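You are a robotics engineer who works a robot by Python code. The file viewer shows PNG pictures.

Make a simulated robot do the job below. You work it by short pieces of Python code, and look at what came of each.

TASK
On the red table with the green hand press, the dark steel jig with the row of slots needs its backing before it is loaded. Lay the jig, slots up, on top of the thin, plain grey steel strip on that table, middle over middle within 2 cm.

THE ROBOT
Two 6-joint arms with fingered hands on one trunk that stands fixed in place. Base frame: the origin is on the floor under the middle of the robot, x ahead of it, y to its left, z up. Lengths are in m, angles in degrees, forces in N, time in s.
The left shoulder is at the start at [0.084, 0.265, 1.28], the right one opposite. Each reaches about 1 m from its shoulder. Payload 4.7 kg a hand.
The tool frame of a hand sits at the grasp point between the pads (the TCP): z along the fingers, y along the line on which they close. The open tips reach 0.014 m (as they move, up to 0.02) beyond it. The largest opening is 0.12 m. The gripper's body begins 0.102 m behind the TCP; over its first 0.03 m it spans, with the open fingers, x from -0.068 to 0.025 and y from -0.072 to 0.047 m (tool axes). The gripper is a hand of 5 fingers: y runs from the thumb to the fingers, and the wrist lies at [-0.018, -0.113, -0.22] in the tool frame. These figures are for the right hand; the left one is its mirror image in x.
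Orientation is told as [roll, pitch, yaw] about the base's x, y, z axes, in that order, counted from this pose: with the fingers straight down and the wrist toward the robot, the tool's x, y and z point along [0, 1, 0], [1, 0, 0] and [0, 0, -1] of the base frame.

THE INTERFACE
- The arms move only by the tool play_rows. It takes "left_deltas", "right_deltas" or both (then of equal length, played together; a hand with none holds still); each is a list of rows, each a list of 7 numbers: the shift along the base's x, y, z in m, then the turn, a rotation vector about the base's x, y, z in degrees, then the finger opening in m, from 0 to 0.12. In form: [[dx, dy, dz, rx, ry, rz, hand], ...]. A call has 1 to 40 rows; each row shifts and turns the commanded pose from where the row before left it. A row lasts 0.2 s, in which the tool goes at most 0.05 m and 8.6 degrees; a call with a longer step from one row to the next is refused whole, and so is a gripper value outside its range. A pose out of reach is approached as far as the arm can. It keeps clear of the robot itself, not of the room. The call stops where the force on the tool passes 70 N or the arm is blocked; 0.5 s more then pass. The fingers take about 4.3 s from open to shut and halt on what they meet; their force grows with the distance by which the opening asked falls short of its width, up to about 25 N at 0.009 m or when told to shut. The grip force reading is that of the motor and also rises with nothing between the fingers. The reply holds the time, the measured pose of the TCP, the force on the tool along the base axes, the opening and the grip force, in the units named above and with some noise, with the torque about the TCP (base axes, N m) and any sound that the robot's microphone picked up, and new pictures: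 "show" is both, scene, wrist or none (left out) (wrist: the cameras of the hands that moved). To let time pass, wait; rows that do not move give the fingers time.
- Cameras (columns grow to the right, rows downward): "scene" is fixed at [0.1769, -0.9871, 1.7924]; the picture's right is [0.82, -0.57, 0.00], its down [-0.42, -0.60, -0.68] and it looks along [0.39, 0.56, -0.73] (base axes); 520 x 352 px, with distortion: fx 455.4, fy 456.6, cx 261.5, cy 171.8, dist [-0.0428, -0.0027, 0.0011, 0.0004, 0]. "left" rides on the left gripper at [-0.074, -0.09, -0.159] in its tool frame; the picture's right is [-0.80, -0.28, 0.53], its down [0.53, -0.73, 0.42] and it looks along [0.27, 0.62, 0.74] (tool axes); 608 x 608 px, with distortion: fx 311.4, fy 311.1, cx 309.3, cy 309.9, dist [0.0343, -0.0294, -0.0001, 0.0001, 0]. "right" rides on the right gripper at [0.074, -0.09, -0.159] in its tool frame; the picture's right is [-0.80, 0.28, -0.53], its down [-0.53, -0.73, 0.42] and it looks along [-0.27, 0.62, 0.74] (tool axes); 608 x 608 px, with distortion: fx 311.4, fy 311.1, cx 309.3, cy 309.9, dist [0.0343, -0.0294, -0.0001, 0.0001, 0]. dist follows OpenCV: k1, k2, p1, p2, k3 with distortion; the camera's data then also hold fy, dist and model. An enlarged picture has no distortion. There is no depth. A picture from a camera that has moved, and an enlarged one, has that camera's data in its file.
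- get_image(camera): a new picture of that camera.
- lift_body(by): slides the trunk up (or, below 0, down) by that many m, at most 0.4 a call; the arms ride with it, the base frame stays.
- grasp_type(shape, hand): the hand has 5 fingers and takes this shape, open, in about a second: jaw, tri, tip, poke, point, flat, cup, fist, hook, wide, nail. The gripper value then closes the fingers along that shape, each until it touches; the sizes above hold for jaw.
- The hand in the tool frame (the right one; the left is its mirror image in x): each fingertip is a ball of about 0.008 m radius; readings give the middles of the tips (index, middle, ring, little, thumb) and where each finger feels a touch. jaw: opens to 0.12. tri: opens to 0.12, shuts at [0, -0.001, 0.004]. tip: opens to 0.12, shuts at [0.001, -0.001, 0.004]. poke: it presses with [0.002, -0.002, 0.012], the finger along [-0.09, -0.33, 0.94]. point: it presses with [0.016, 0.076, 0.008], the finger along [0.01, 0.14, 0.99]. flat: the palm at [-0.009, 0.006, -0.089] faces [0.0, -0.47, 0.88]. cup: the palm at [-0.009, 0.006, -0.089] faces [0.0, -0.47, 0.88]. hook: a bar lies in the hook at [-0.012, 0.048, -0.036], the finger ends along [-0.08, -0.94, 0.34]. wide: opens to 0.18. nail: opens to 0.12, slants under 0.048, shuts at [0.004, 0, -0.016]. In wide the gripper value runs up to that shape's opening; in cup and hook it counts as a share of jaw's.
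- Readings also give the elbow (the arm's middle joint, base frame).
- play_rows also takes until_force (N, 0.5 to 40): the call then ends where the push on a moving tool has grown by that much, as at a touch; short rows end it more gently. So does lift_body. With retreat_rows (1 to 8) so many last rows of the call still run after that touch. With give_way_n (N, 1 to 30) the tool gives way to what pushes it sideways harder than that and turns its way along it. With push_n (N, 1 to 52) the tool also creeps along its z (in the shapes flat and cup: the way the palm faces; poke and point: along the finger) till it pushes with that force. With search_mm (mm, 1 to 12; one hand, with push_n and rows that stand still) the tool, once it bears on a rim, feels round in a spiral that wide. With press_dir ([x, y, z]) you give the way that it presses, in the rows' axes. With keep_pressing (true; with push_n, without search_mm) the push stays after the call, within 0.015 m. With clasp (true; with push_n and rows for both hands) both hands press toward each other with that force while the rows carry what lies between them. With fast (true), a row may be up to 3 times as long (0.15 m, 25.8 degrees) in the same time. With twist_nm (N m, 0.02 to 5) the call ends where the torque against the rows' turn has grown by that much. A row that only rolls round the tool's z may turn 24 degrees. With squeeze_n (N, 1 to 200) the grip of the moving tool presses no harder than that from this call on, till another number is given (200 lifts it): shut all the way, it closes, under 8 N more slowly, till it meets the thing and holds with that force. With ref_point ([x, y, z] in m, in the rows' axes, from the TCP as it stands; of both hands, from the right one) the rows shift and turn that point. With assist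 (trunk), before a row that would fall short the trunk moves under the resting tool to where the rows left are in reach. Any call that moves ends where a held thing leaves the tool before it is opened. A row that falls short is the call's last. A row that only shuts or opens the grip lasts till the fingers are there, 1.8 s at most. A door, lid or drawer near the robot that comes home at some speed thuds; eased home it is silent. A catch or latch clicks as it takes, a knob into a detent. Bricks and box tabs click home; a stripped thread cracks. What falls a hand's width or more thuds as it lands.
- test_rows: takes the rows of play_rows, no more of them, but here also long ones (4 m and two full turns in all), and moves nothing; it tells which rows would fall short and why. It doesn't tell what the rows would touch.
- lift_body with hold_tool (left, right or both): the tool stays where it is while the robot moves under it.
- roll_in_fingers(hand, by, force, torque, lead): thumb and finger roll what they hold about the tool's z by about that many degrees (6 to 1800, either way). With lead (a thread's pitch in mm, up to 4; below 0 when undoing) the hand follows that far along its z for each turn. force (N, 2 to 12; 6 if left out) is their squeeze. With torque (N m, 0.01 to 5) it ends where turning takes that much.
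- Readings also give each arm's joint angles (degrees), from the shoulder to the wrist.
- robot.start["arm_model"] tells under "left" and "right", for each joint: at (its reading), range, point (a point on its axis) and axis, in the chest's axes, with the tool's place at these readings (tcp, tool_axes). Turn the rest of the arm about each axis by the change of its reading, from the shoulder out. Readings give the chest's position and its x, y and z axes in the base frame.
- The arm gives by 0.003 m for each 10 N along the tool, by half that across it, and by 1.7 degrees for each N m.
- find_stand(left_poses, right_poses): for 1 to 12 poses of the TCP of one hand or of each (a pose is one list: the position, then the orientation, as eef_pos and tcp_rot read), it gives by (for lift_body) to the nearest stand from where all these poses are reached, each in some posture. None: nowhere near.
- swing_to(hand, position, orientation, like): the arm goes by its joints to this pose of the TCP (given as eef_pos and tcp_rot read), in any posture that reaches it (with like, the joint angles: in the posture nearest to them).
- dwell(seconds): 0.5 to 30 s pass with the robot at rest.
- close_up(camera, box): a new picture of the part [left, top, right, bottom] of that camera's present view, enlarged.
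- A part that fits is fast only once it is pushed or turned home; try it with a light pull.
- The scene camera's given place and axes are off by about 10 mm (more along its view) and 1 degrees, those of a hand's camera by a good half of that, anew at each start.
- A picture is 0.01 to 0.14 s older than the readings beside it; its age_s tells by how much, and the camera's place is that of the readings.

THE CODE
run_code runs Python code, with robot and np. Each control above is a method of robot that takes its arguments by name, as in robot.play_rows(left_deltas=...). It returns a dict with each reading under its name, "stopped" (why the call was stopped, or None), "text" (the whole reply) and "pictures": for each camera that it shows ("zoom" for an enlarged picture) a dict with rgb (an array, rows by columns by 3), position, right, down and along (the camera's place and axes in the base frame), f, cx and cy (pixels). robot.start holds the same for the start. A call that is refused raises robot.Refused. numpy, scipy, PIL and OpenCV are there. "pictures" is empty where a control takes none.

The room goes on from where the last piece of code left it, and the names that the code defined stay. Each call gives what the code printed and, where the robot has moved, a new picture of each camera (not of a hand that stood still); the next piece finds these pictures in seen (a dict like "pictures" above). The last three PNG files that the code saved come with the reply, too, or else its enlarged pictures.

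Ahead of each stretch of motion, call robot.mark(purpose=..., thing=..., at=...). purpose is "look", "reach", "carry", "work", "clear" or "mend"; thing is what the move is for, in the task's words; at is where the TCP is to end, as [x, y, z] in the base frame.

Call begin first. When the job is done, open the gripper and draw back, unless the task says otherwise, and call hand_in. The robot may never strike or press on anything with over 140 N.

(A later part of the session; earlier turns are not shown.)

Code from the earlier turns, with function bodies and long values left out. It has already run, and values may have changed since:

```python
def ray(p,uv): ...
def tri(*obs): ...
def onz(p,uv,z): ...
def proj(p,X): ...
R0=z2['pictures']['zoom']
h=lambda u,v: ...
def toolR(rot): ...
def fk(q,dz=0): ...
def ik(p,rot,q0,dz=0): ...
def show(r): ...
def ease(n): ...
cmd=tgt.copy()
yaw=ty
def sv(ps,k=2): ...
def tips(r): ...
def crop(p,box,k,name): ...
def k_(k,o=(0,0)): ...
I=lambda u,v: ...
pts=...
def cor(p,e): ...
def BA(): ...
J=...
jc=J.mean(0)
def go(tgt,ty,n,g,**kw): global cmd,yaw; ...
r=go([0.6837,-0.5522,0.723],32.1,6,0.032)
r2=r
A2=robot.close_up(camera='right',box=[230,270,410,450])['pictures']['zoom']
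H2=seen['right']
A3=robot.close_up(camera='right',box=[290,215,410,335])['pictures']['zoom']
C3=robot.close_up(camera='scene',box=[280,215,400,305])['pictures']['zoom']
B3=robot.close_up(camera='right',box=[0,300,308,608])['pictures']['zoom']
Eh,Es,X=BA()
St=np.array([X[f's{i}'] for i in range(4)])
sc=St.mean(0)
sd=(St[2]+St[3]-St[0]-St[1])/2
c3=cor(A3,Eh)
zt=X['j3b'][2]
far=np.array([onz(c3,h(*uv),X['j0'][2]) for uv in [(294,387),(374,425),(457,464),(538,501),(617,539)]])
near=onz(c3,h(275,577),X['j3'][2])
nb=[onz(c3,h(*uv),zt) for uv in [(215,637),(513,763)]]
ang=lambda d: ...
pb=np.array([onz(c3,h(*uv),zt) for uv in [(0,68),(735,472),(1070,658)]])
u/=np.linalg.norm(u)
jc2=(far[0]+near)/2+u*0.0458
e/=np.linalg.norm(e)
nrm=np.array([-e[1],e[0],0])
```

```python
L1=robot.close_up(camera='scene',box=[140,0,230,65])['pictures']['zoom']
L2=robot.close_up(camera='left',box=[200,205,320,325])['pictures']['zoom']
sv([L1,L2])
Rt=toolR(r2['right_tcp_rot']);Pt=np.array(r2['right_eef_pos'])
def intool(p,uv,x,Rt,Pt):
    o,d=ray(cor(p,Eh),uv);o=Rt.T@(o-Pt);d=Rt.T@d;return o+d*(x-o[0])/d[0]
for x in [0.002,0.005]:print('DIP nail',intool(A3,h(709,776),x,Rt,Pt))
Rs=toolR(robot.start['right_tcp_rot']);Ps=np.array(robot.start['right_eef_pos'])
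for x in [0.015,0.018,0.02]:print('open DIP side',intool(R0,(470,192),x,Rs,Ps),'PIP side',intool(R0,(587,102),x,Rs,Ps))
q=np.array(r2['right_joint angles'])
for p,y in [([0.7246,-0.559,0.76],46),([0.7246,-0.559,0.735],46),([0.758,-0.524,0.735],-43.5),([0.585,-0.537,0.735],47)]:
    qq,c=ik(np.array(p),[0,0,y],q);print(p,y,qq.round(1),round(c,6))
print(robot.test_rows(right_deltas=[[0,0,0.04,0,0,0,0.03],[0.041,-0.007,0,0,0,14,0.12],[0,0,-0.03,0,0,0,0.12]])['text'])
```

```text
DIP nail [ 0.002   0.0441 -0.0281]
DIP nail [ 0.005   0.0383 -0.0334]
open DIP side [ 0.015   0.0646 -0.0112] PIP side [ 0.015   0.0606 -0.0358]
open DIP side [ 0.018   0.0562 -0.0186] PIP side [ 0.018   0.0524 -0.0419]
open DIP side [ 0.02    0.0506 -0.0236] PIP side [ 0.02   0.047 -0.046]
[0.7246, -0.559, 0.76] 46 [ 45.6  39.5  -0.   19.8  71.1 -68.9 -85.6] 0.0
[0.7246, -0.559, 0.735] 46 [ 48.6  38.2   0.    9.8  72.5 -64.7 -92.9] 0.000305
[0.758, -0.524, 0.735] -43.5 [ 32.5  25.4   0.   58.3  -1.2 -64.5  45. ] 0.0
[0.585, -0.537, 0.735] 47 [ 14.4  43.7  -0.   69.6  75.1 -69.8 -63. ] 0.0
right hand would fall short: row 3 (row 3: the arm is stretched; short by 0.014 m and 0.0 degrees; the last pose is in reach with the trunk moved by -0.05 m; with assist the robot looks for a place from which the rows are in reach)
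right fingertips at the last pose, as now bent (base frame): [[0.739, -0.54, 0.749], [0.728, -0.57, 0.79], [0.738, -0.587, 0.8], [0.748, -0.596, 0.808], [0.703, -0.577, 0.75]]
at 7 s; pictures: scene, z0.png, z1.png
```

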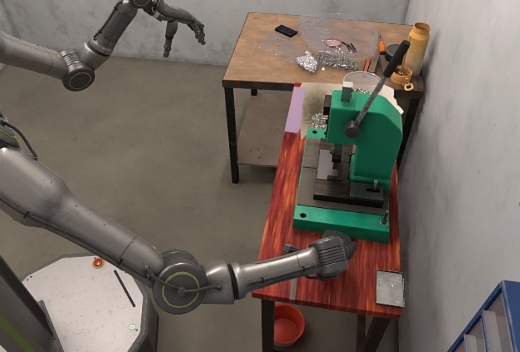

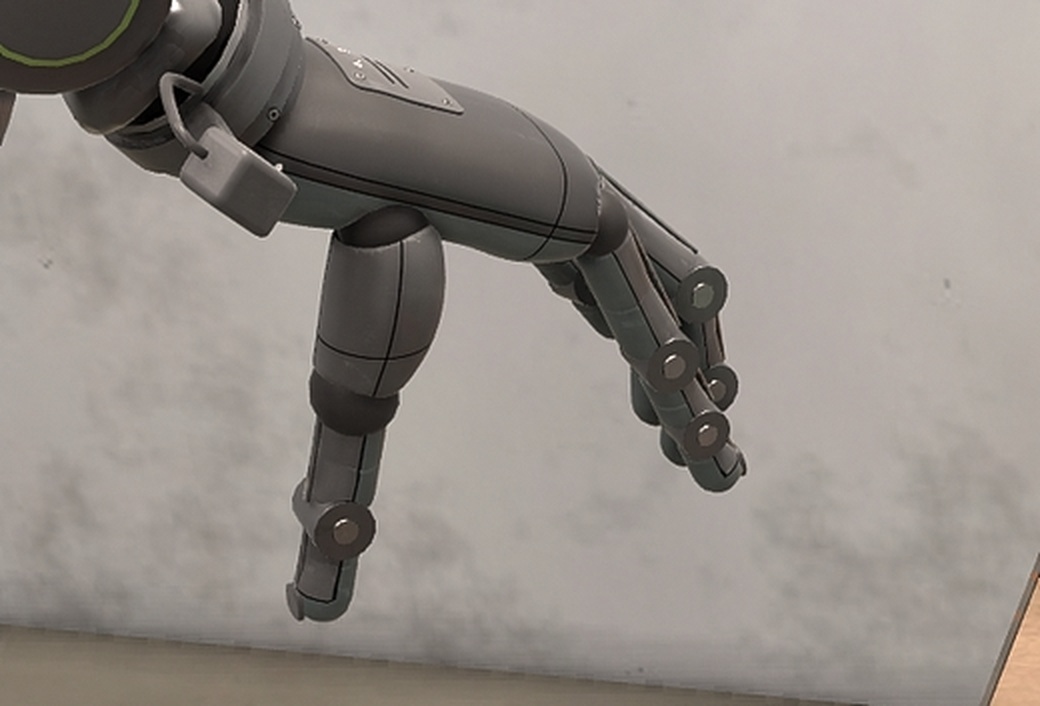

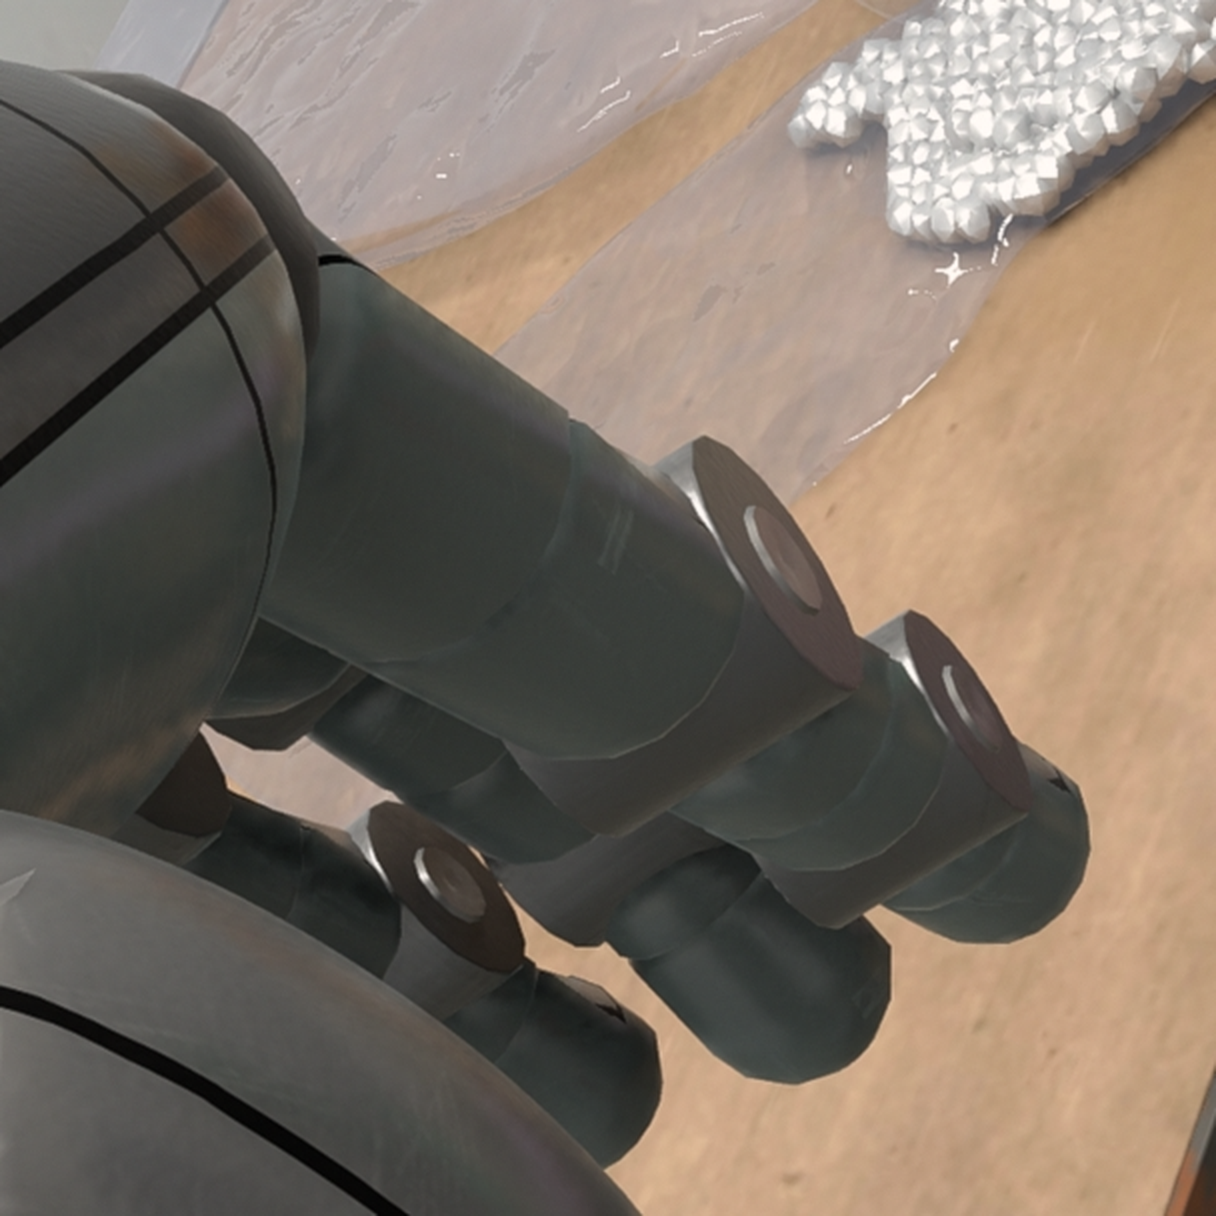

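```python
robot.mark(purpose='mend',thing='the dark steel jig with the row of slots (it has shifted toward the press)',at=[0.758,-0.524,0.736])
tgt=np.array([0.758,-0.5248,0.758]);ty=-43.5;n=16
s=ease(n);sm=lambda x:(lambda t:t*t*(3-2*t))(np.clip(x,0,1))
P=[];G=[]
for i in range(n+1):
    p=cmd+(tgt-cmd)*s[i];p[2]=cmd[2]+0.045*sm(i/5)-0.010*sm((i-11)/5);P.append(p)
    G.append(float(np.clip(0.032+0.078*(i-2)/13,0.032,0.110)))
rows=[[*(P[i+1]-P[i]),0,0,(ty-yaw)*(s[i+1]-s[i]),G[i+1]] for i in range(n)]
t=robot.test_rows(right_deltas=rows)['text'];print(t)
if t.startswith('every row'):
    r=robot.play_rows(right_deltas=rows);cmd=P[-1].copy();yaw=ty;show(r);r3=r
```

```text
every row is in reach
right fingertips at the last pose, as now bent (base frame): [[0.776, -0.54, 0.774], [0.746, -0.53, 0.815], [0.729, -0.54, 0.825], [0.72, -0.55, 0.833], [0.739, -0.505, 0.775]]
stopped None
t 10.9
right_eef_pos [0.7563, -0.5244, 0.7602]
right_tcp_rot [0.3, 0.2, -43.3]
right_force [0.3, -0.8, -0.3]
right_ft_torque [0.02, -0.01, 0.0]
right_grip_width 0.1116
right_grasp_force 0.0
right_fingertips [[0.0005, 0.0626, 0.0049], [-0.0118, -0.0042, -0.0559], [-0.0299, -0.009, -0.0661], [-0.0439, -0.0087, -0.0741], [0.0007, -0.0651, 0.0042]]
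right_joint angles [31.8, 26.7, 0.0, 64.0, 0.7, -69.1, 44.4]
at 11 s; pictures: scene, right
```

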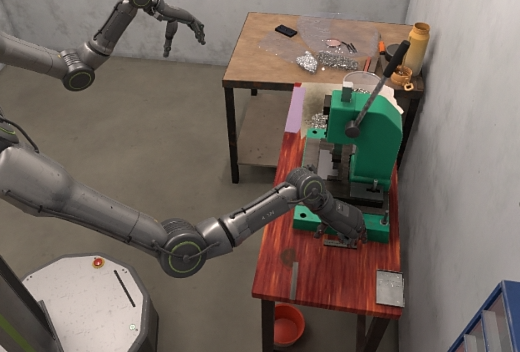

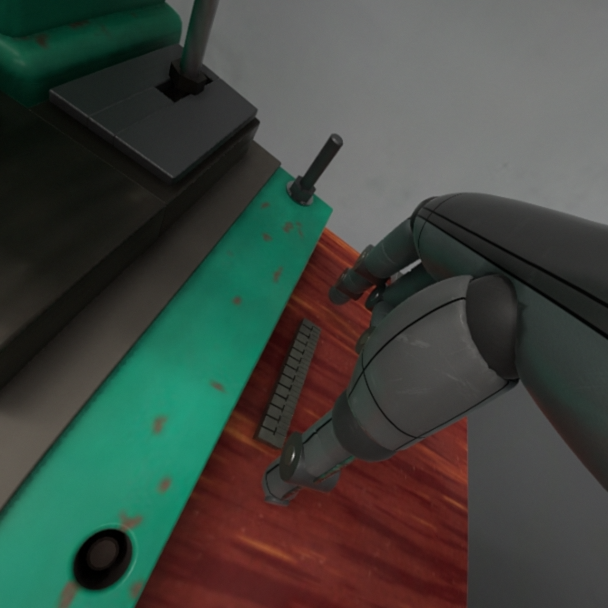

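```python
H3=seen['right']
A4=robot.close_up(camera='right',box=[185,270,425,510])['pictures']['zoom']
C4=robot.close_up(camera='scene',box=[305,210,375,260])['pictures']['zoom']
sv([A4,C4])
v=np.array([-u[1],u[0],0])
J2=np.array([jc2-u*.0458+v*.0084,jc2+u*.0458+v*.0084,jc2+u*.0458-v*.0084,jc2-u*.0458-v*.0084])
print([proj(cor(A4,Eh),t)*2 for t in J2],[proj(cor(A4,Eh),t)*2 for t in tips(r3)[[0,4]]])
print([proj(cor(C4,Es),t)*2 for t in J2],[proj(cor(C4,Es),t)*2 for t in tips(r3)[[0,4]]])
```

```text
[array([370.562 , 858.7564]), array([607.4711, 249.0737]), array([697.7406, 306.6355]), array([493.9103, 919.585 ])] [array([777.5464, 129.7446]), array([ 482.8801, 1083.5856])]
[array([293.7263, 403.5298]), array([758.4353, 457.5268]), array([757.9327, 528.5554]), array([289.0866, 473.5241])] [array([858.5052, 432.0197]), array([198.3627, 354.911 ])]
at 11 s; pictures: z0.png, z1.png
```

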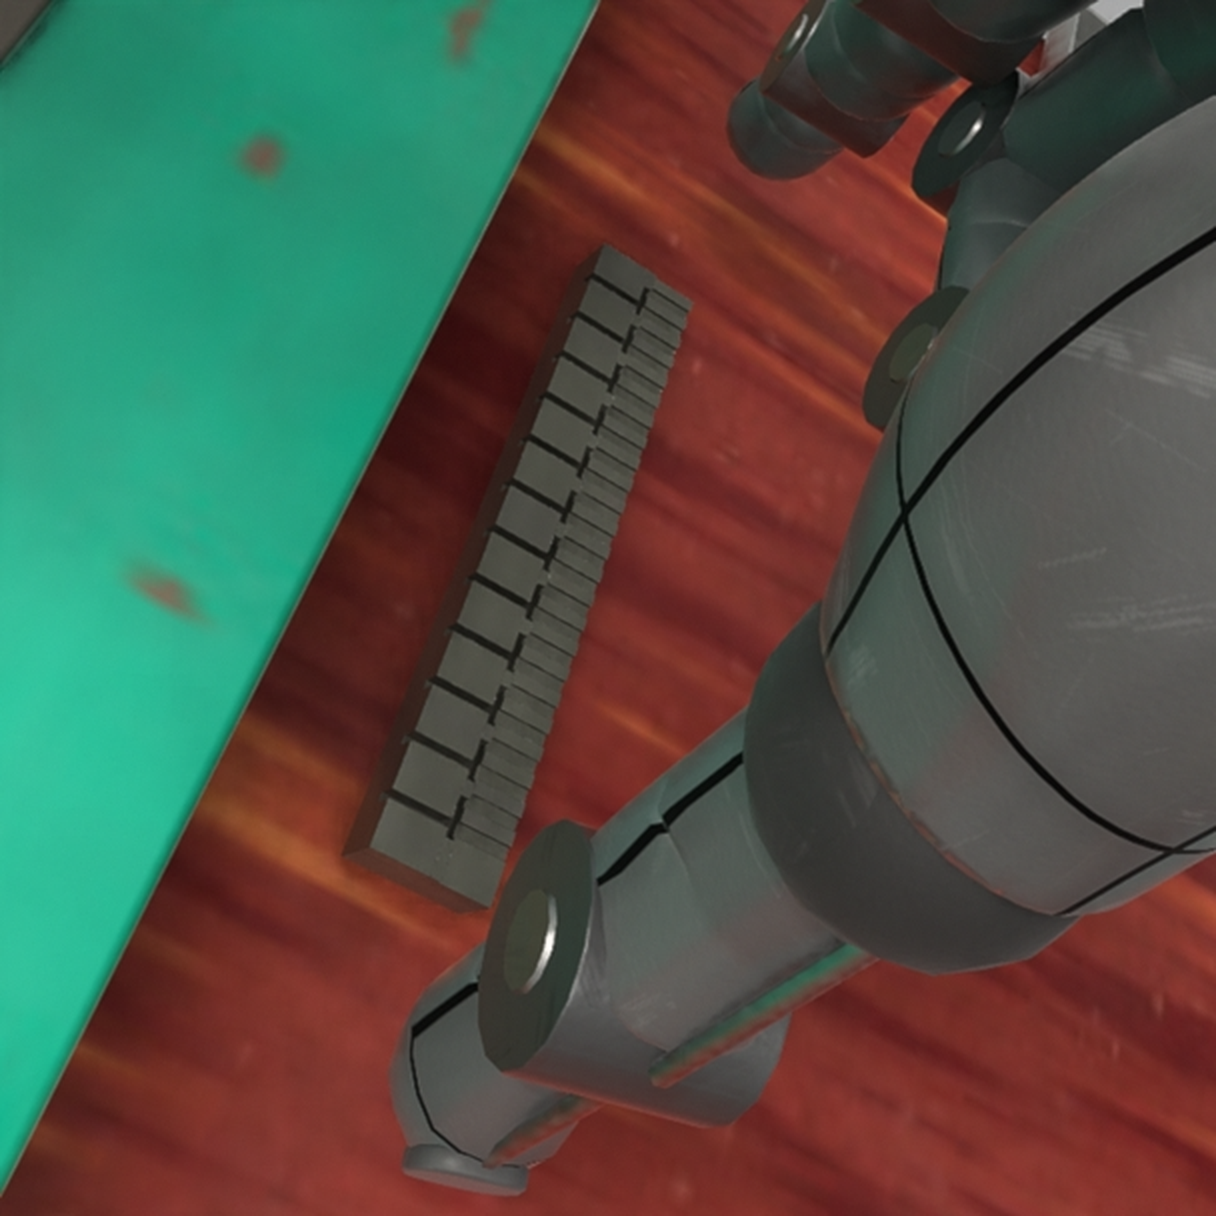

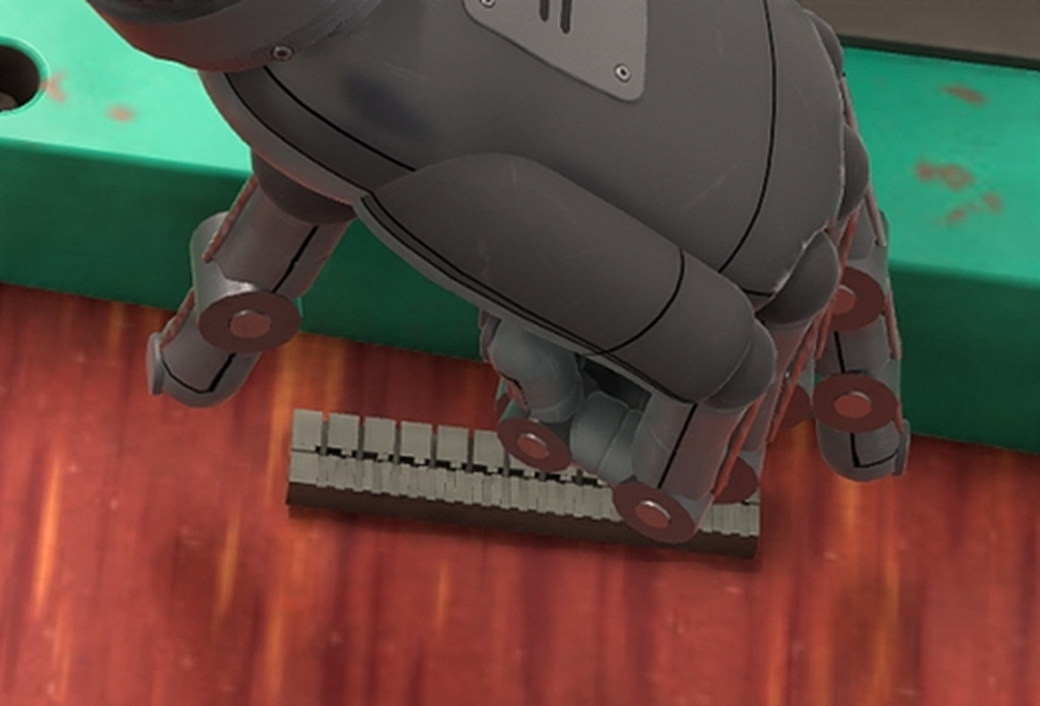

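```python
ca,cs=cor(A4,Eh),cor(C4,Es)
Rt=toolR(r3['right_tcp_rot']);Pt=np.array(r3['right_eef_pos'])
Q={}
for n,(a,b) in dict(j0=((366,848),(294,408)),j2=((693,302),(759,536)),j3=((488,907),(289,481)),j3b=((461,913),(288,504)),idx=((781,126),(860,438)),th=((483,1078),(204,360))).items():
    Q[n],e=tri((ca,h(*a)),(cs,h(*b)));print(n,Q[n],np.round(e,4),Rt.T@(Q[n]-Pt))
jm=(Q['j0']+Q['j2'])/2;tm=(Q['idx']+Q['th'])/2
print(jm,tm,jm-tm,ang(Q['j2']-Q['j3']),ang(Q['idx']-Q['th']),np.linalg.norm(Q['j2']-Q['j3']))
print(tips(r3)[[0,4]],tips(r3)[[0,4]].mean(0),cmd)
```

```text
j0 [ 0.7316 -0.4865  0.7282] [0.0006 0.0006] [ 0.0105 -0.0438  0.0322]
j2 [ 0.7863 -0.5623  0.7281] [0.0007 0.0007] [-0.0072  0.0479  0.0319]
j3 [ 0.72   -0.4989  0.7275] [0.0008 0.0008] [-0.0065 -0.0438  0.0328]
j3b [ 0.7201 -0.4993  0.7197] [0.0006 0.0006] [-0.0068 -0.0435  0.0406]
idx [ 0.8023 -0.5678  0.7548] [0.0006 0.0006] [-0.0001  0.0633  0.0052]
th [ 0.7099 -0.48    0.7551] [0.0002 0.0002] [ 0.0004 -0.0642  0.0053]
[ 0.759  -0.5244  0.7282] [ 0.7561 -0.5239  0.7549] [ 0.0029 -0.0005 -0.0268] -43.71306374898272 -43.527318756632084 0.09171218803649585
[[ 0.8022 -0.5669  0.7551]
 [ 0.7094 -0.4792  0.7562]] [ 0.7558 -0.5231  0.7557] [ 0.758  -0.5248  0.758 ]
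at 11 s; pictures: none, as the robot has not moved
```

```python
robot.mark(purpose='reach',thing='the dark steel jig with the row of slots',at=[0.7592,-0.5249,0.734])
rows=[[0.0010,-0.0002,-0.004,0,0,0,0.110],[0.0012,-0.0002,-0.0048,0,0,0,0.110],[0.0007,-0.0001,-0.0048,0,0,0,0.110],[0,0,-0.004,0,0,0,0.106],[0,0,-0.003,0,0,0,0.106],[0,0,-0.002,0,0,0,0.106]]+[[0,0,-0.001,0,0,0,0.106]]*7
r=robot.play_rows(right_deltas=rows,until_force=2.0);r4=r
print('\n'.join(l for l in r['text'].split('\n') if not l.startswith('left')))
A5=robot.close_up(camera='right',box=[185,270,425,510])['pictures']['zoom']
C5=robot.close_up(camera='scene',box=[305,210,375,260])['pictures']['zoom']
sv([A5,C5])
```

```text
t: 14.3
right_eef_pos: [0.7599, -0.5247, 0.7323]
right_tcp_rot: [0.2, 0.1, -43.3]
right_force: [0.0, 0.3, 1.3]
right_ft_torque: [-0.01, -0.02, -0.01]
right_grip_width: 0.1056
right_grasp_force: 0.1
right_shape: nail
right_fingertips: [[-0.0003, 0.0621, 0.0055], [-0.0118, -0.0042, -0.0559], [-0.0304, -0.0081, -0.0654], [-0.044, -0.0098, -0.0738], [0.0, -0.0632, 0.003]]
right_touch: [[0.0001, 0.061, 0.0119], -, -, -, [-0.0001, -0.0631, 0.0117]]
right_joint angles: [32.3, 25.5, 0.0, 58.6, -0.8, -64.2, 44.9]
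right_elbow: [0.334, -0.4249, 0.9722]
right joints allow a turn about the tool's z of: [50.0, -70.0]
trunk travel left (down, up): [-0.752, 0.188]
chest position: [0.0047, -0.0015, 1.275]
chest axes: [[1.0, 0.0, -0.0045], [0.0, 1.0, 0.0005], [0.0045, -0.0005, 1.0]]
stopped in row 13 (right hand): the force on the tool changed by as much as was asked; the commanded pose now lies on the row's line, as far along as the tool got
at 14 s; pictures: scene, right, z0.png, z1.png
```

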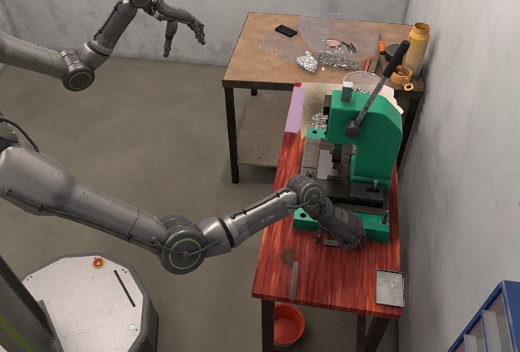

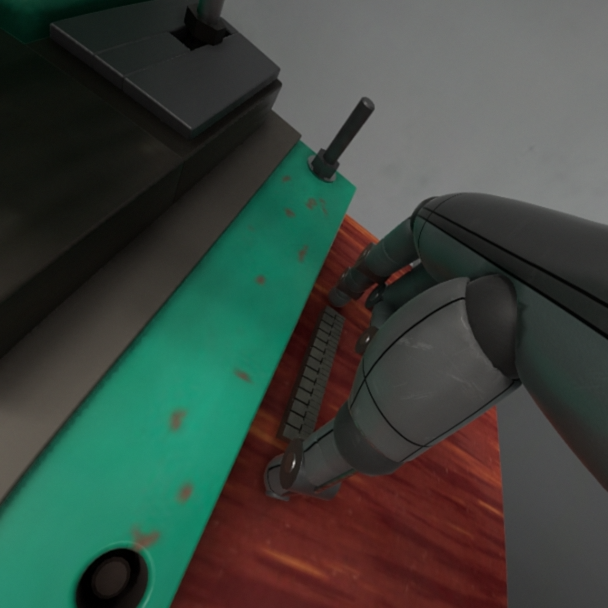

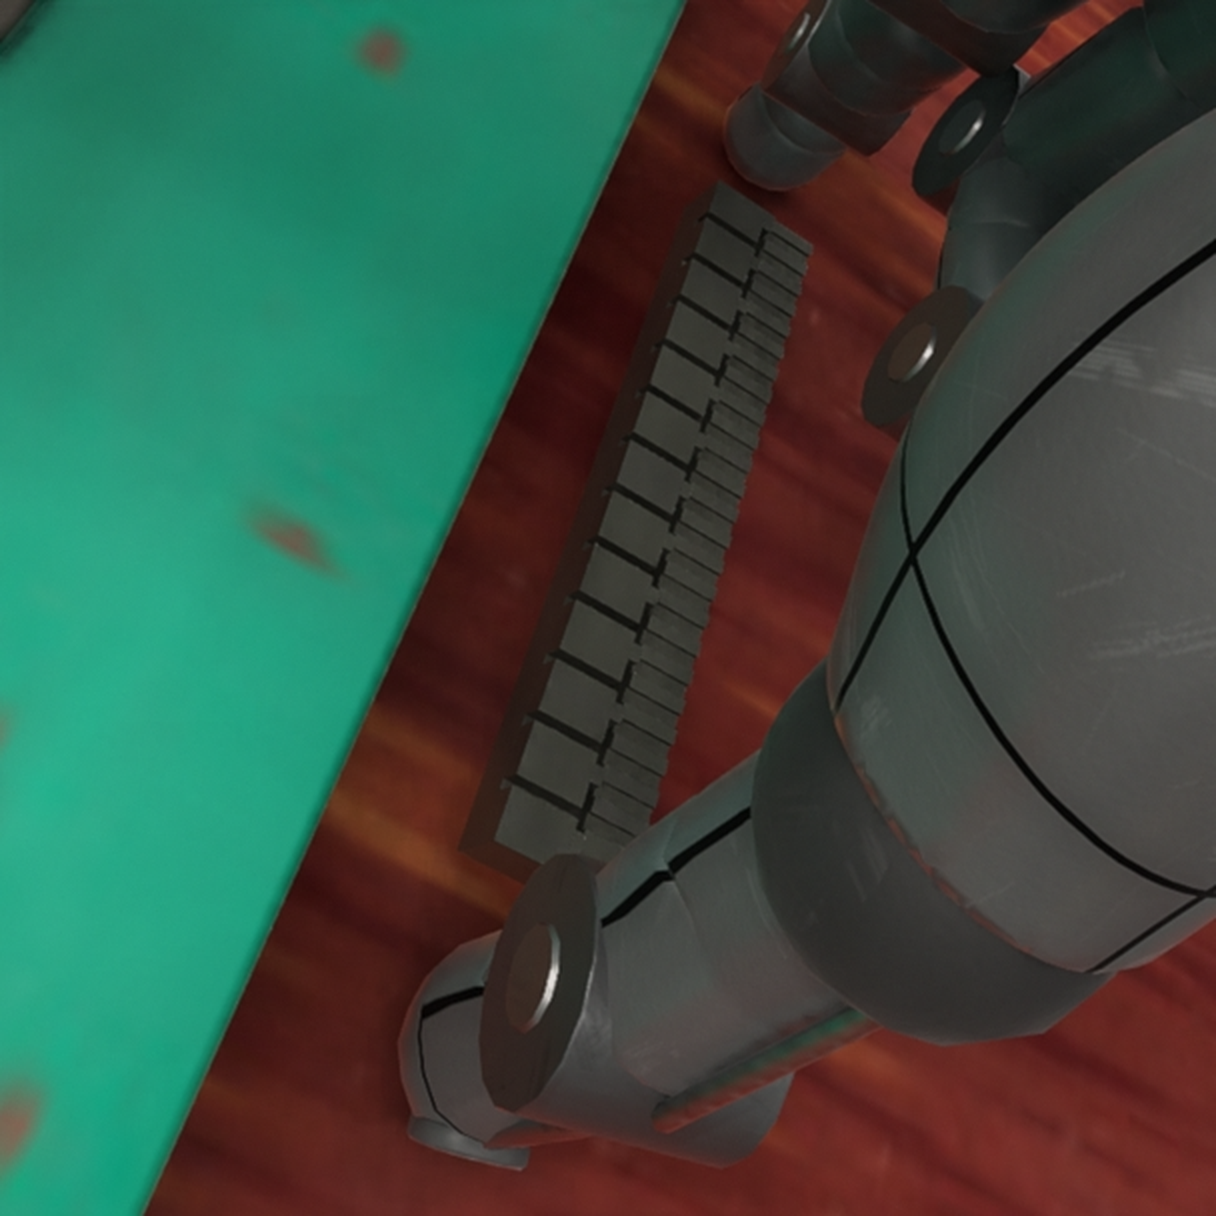

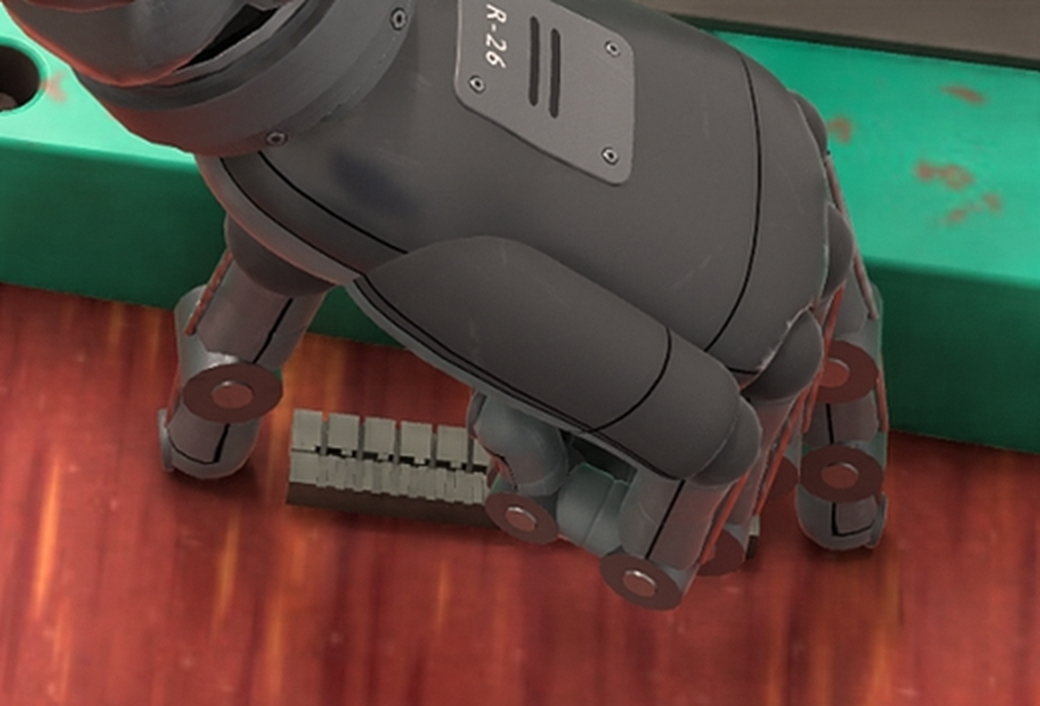

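```python
def txt(r):print('\n'.join(l for l in r['text'].split('\n') if not l.startswith(('left','chest','trunk'))))
r=robot.play_rows(right_deltas=[[0,0,0,0,0,0,0.080],[0,0,0,0,0,0,0.080]],squeeze_n=8);r5=r;txt(r)
A6=robot.close_up(camera='right',box=[185,270,425,510])['pictures']['zoom']
C6=robot.close_up(camera='scene',box=[305,210,375,260])['pictures']['zoom']
sv([A6,C6])
```

```text
t: 15.9
right_eef_pos: [0.7607, -0.5243, 0.7323]
right_tcp_rot: [0.3, -0.2, -43.4]
right_force: [-0.8, -0.6, 3.0]
right_mean force: [-0.18, -0.02, 2.99]
right_ft_torque: [-0.09, -0.1, -0.06]
right_grip_width: 0.0873
right_grasp_force: 7.8
right_shape: nail
right_fingertips: [[0.0006, 0.0521, 0.0049], [-0.0103, -0.0044, -0.0668], [-0.0286, -0.0074, -0.0759], [-0.0435, -0.0085, -0.0831], [-0.0001, -0.0533, 0.0038]]
right_touch: [[0.0012, 0.0499, 0.0087], -, -, -, [0.0006, -0.0467, 0.0046]]
right_joint angles: [32.2, 25.5, 0.0, 59.0, -0.9, -64.3, 45.1]
right_elbow: [0.3313, -0.4249, 0.9719]
right joints allow a turn about the tool's z of: [50.0, -70.0]
at 16 s; pictures: scene, right, z0.png, z1.png
```

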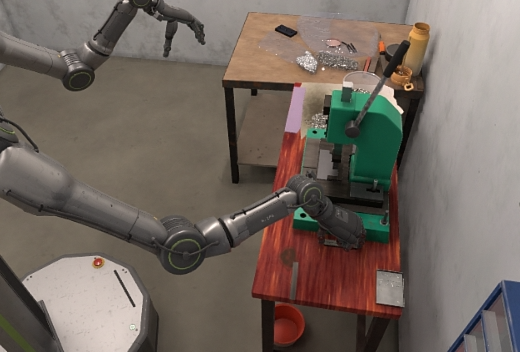

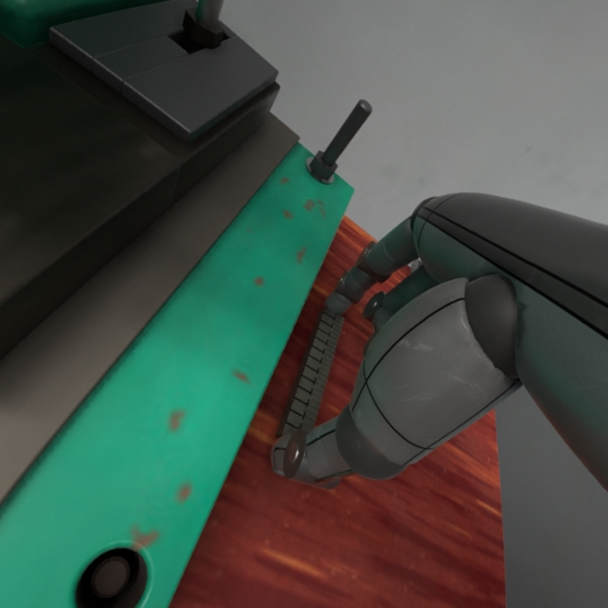

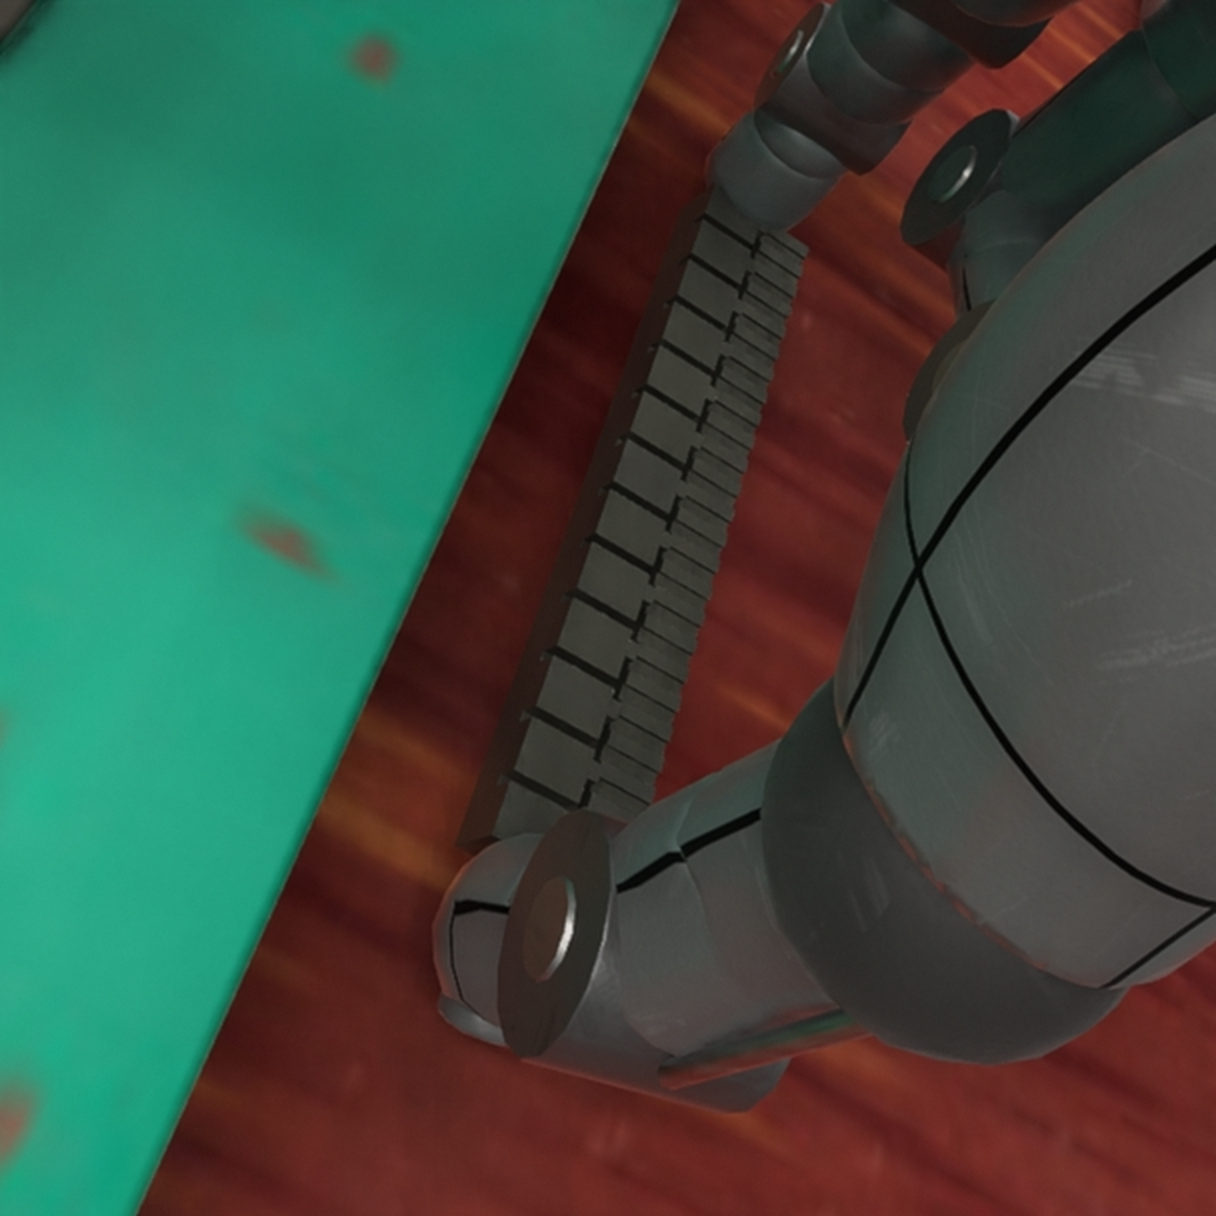

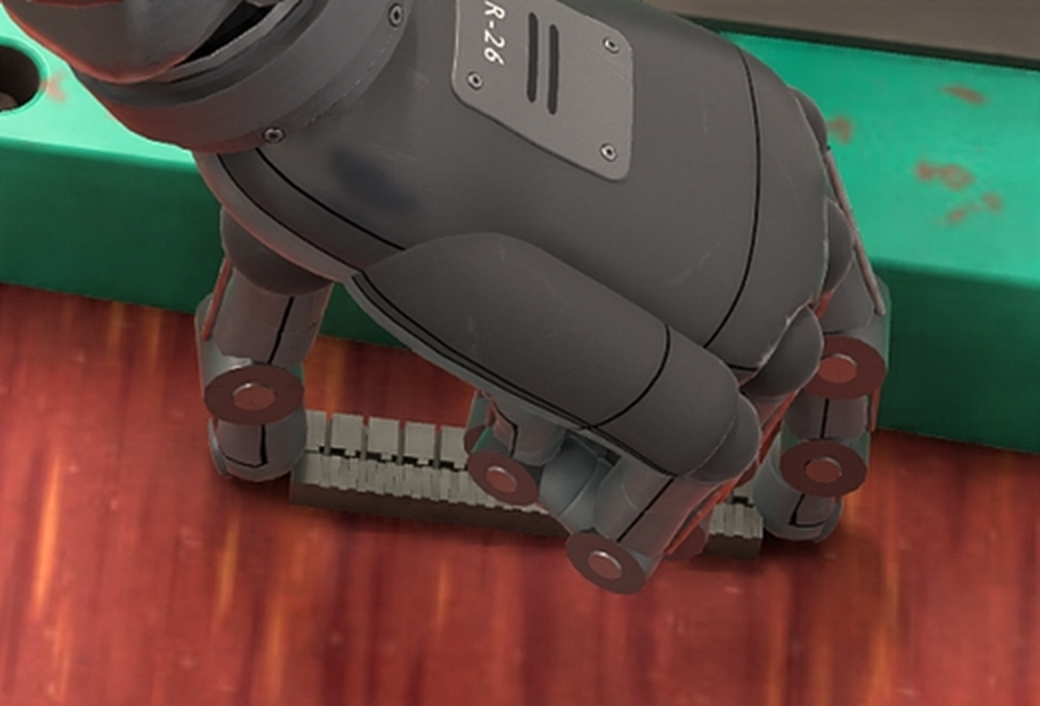

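```python
robot.mark(purpose='carry',thing='the dark steel jig, onto the thin grey steel strip',at=[0.585,-0.537,0.734])
rows=[[0,0,0.003,0,0,0,0.08],[0,0,0.005,0,0,0,0.08],[-0.002,0,0.006,0,0,0,0.08],[-0.004,0,0.004,0,0,0,0.08]]
r=robot.play_rows(right_deltas=rows);r6=r;txt(r)
A7=robot.close_up(camera='right',box=[185,270,425,510])['pictures']['zoom']
C7=robot.close_up(camera='scene',box=[305,210,375,260])['pictures']['zoom']
C7s=robot.close_up(camera='scene',box=[265,255,330,305])['pictures']['zoom']
sv([A7,C7,C7s])
```

```text
t: 17.2
right_eef_pos: [0.7523, -0.525, 0.7496]
right_tcp_rot: [0.2, 0.1, -43.4]
right_force: [-0.4, 0.6, -0.9]
right_ft_torque: [0.03, -0.05, 0.0]
right_grip_width: 0.0873
right_grasp_force: 8.0
right_shape: nail
right_fingertips: [[0.0006, 0.0521, 0.0049], [-0.0098, -0.0027, -0.0697], [-0.0301, -0.0049, -0.078], [-0.0441, -0.006, -0.0843], [-0.0001, -0.0533, 0.0038]]
right_touch: [[-0.0001, 0.0473, 0.0053], -, -, -, [-0.0007, -0.0452, 0.0042]]
right_joint angles: [31.1, 26.3, 0.0, 63.6, 0.2, -68.0, 44.7]
right_elbow: [0.3256, -0.4317, 0.9689]
right joints allow a turn about the tool's z of: [60.0, -80.0]
at 17 s; pictures: scene, right, z0.png, z1.png, z2.png
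```

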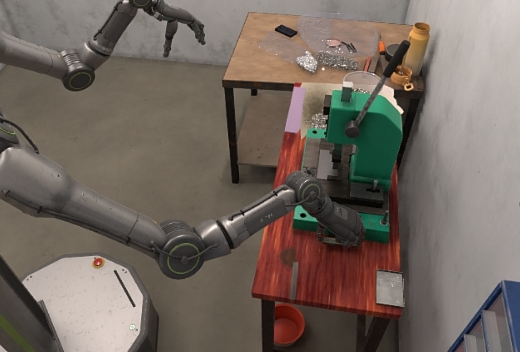

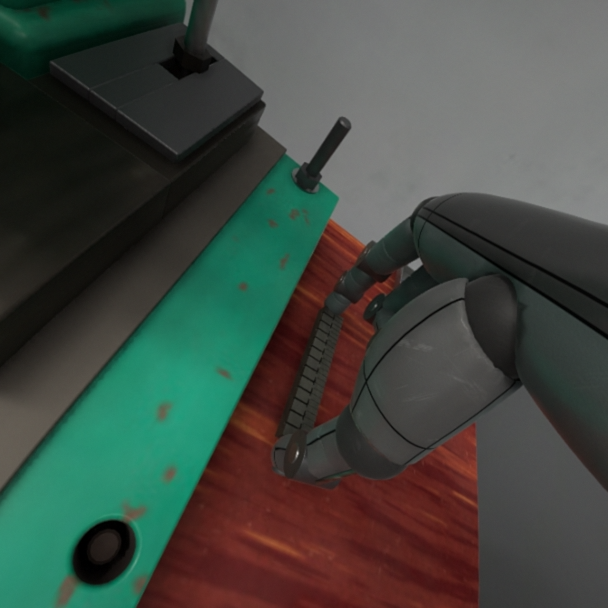

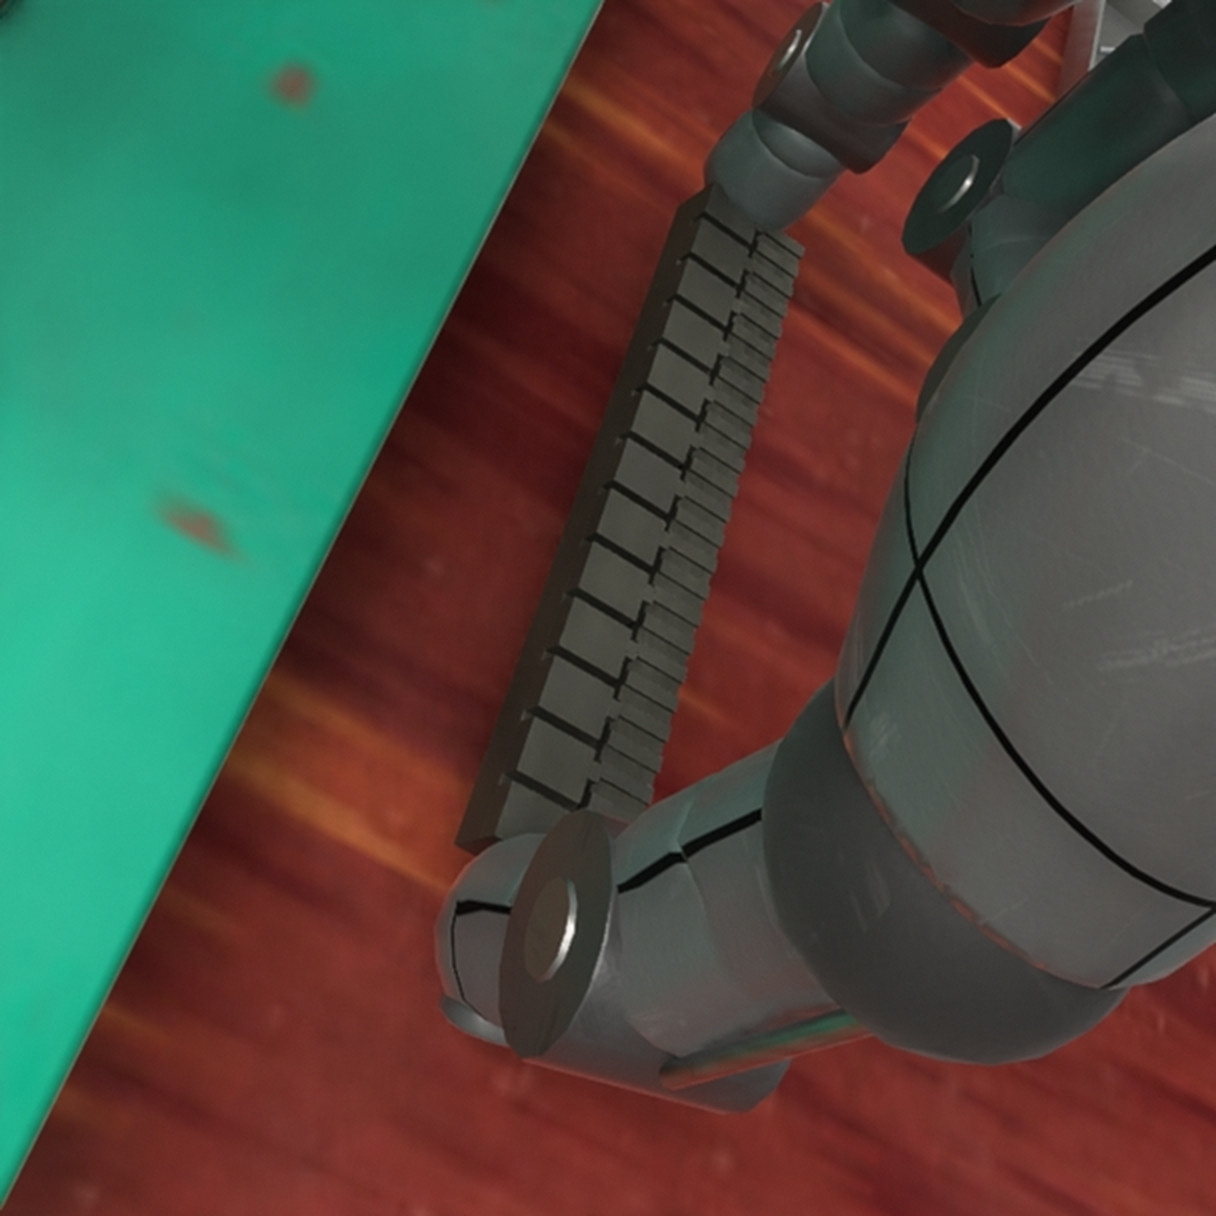

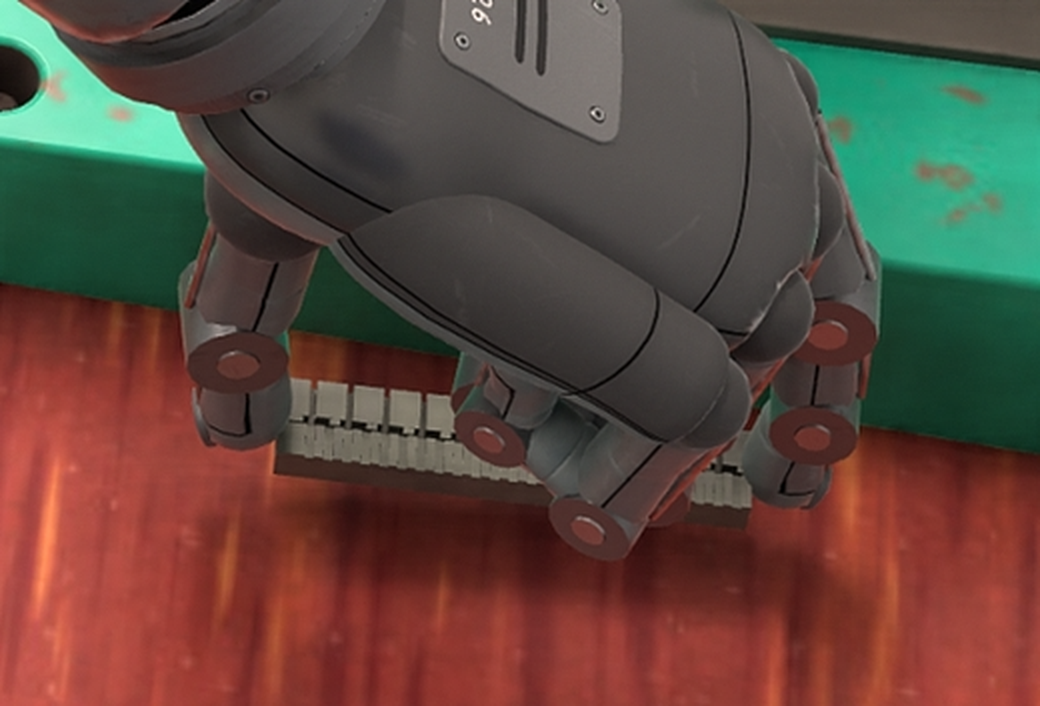

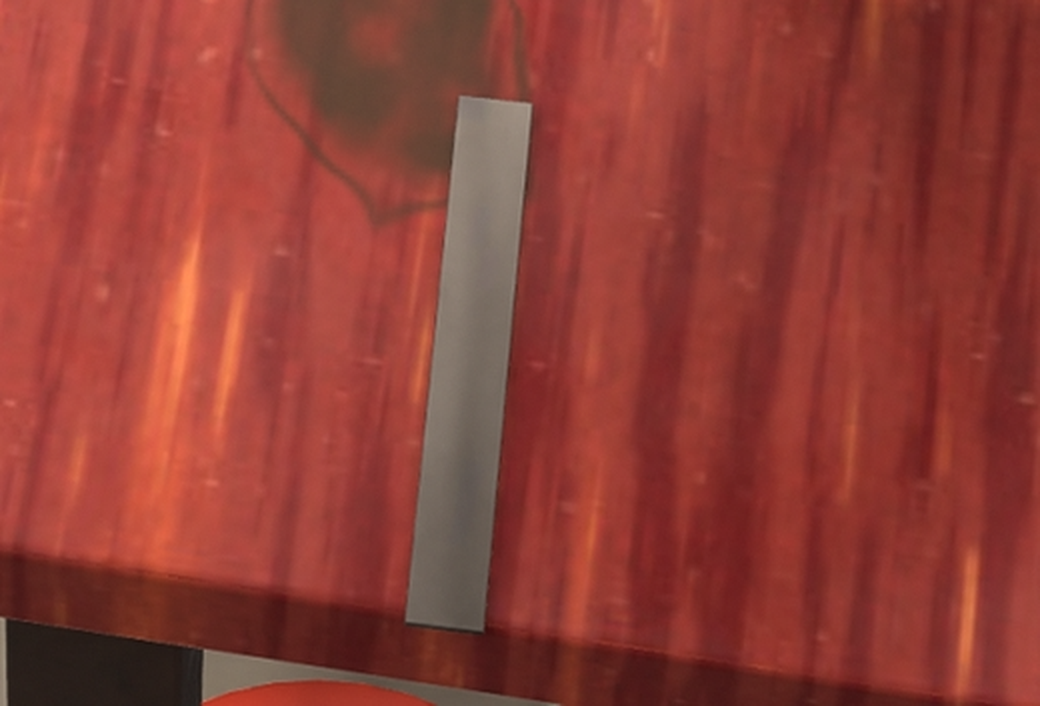

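```python
cmd=np.array(r6['right_eef_pos']);yaw=r6['right_tcp_rot'][2]
tgt=np.array([0.5848,-0.5368,0.744]);ty=47.3;n=17;s=ease(n)
P=[cmd+(tgt-cmd)*s[i]+np.array([0,0,0.012*np.sin(np.pi*i/n)]) for i in range(n+1)]
rows=[[*(P[i+1]-P[i]),0,0,(ty-yaw)*(s[i+1]-s[i]),0.08] for i in range(n)]
t=robot.test_rows(right_deltas=rows)['text'];print(t,max(x[5] for x in rows))
if t.startswith('every row'):
    r=robot.play_rows(right_deltas=rows);r7=r;txt(r)
    A8=robot.close_up(camera='right',box=[185,270,425,510])['pictures']['zoom']
    C8=robot.close_up(camera='scene',box=[265,255,330,305])['pictures']['zoom']
    sv([A8,C8]);print([proj(cor(A8,Eh),t)*2 for t in St])
```

```text
every row is in reach
right fingertips at the last pose, as now bent (base frame): [[0.621, -0.499, 0.738], [0.592, -0.545, 0.813], [0.605, -0.561, 0.821], [0.614, -0.571, 0.827], [0.55, -0.576, 0.74]] 7.993710563810304
t: 21.2
right_eef_pos: [0.5853, -0.5365, 0.7439]
right_tcp_rot: [0.1, -0.2, 47.3]
right_force: [-0.8, 0.4, -1.5]
right_ft_torque: [0.01, 0.02, 0.0]
right_grip_width: 0.0897
right_grasp_force: 8.0
right_shape: nail
right_fingertips: [[0.0006, 0.0521, 0.0049], [-0.0098, -0.0027, -0.0697], [-0.0301, -0.0049, -0.078], [-0.0441, -0.006, -0.0843], [-0.0001, -0.052, 0.0047]]
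right_touch: [[0.0003, 0.0471, 0.0053], -, -, -, [0.0009, -0.0446, 0.0054]]
right_joint angles: [14.0, 44.5, 0.0, 71.6, 75.7, -70.1, -61.9]
right_elbow: [0.1963, -0.5629, 0.988]
right joints allow a turn about the tool's z of: [160.0, -100.0]
[array([671.7806, 192.6188]), array([746.1999, 241.4584]), array([ 502.6497, 1016.9364]), array([391.3194, 965.7863])]
at 21 s; pictures: scene, right, z0.png, z1.png
```

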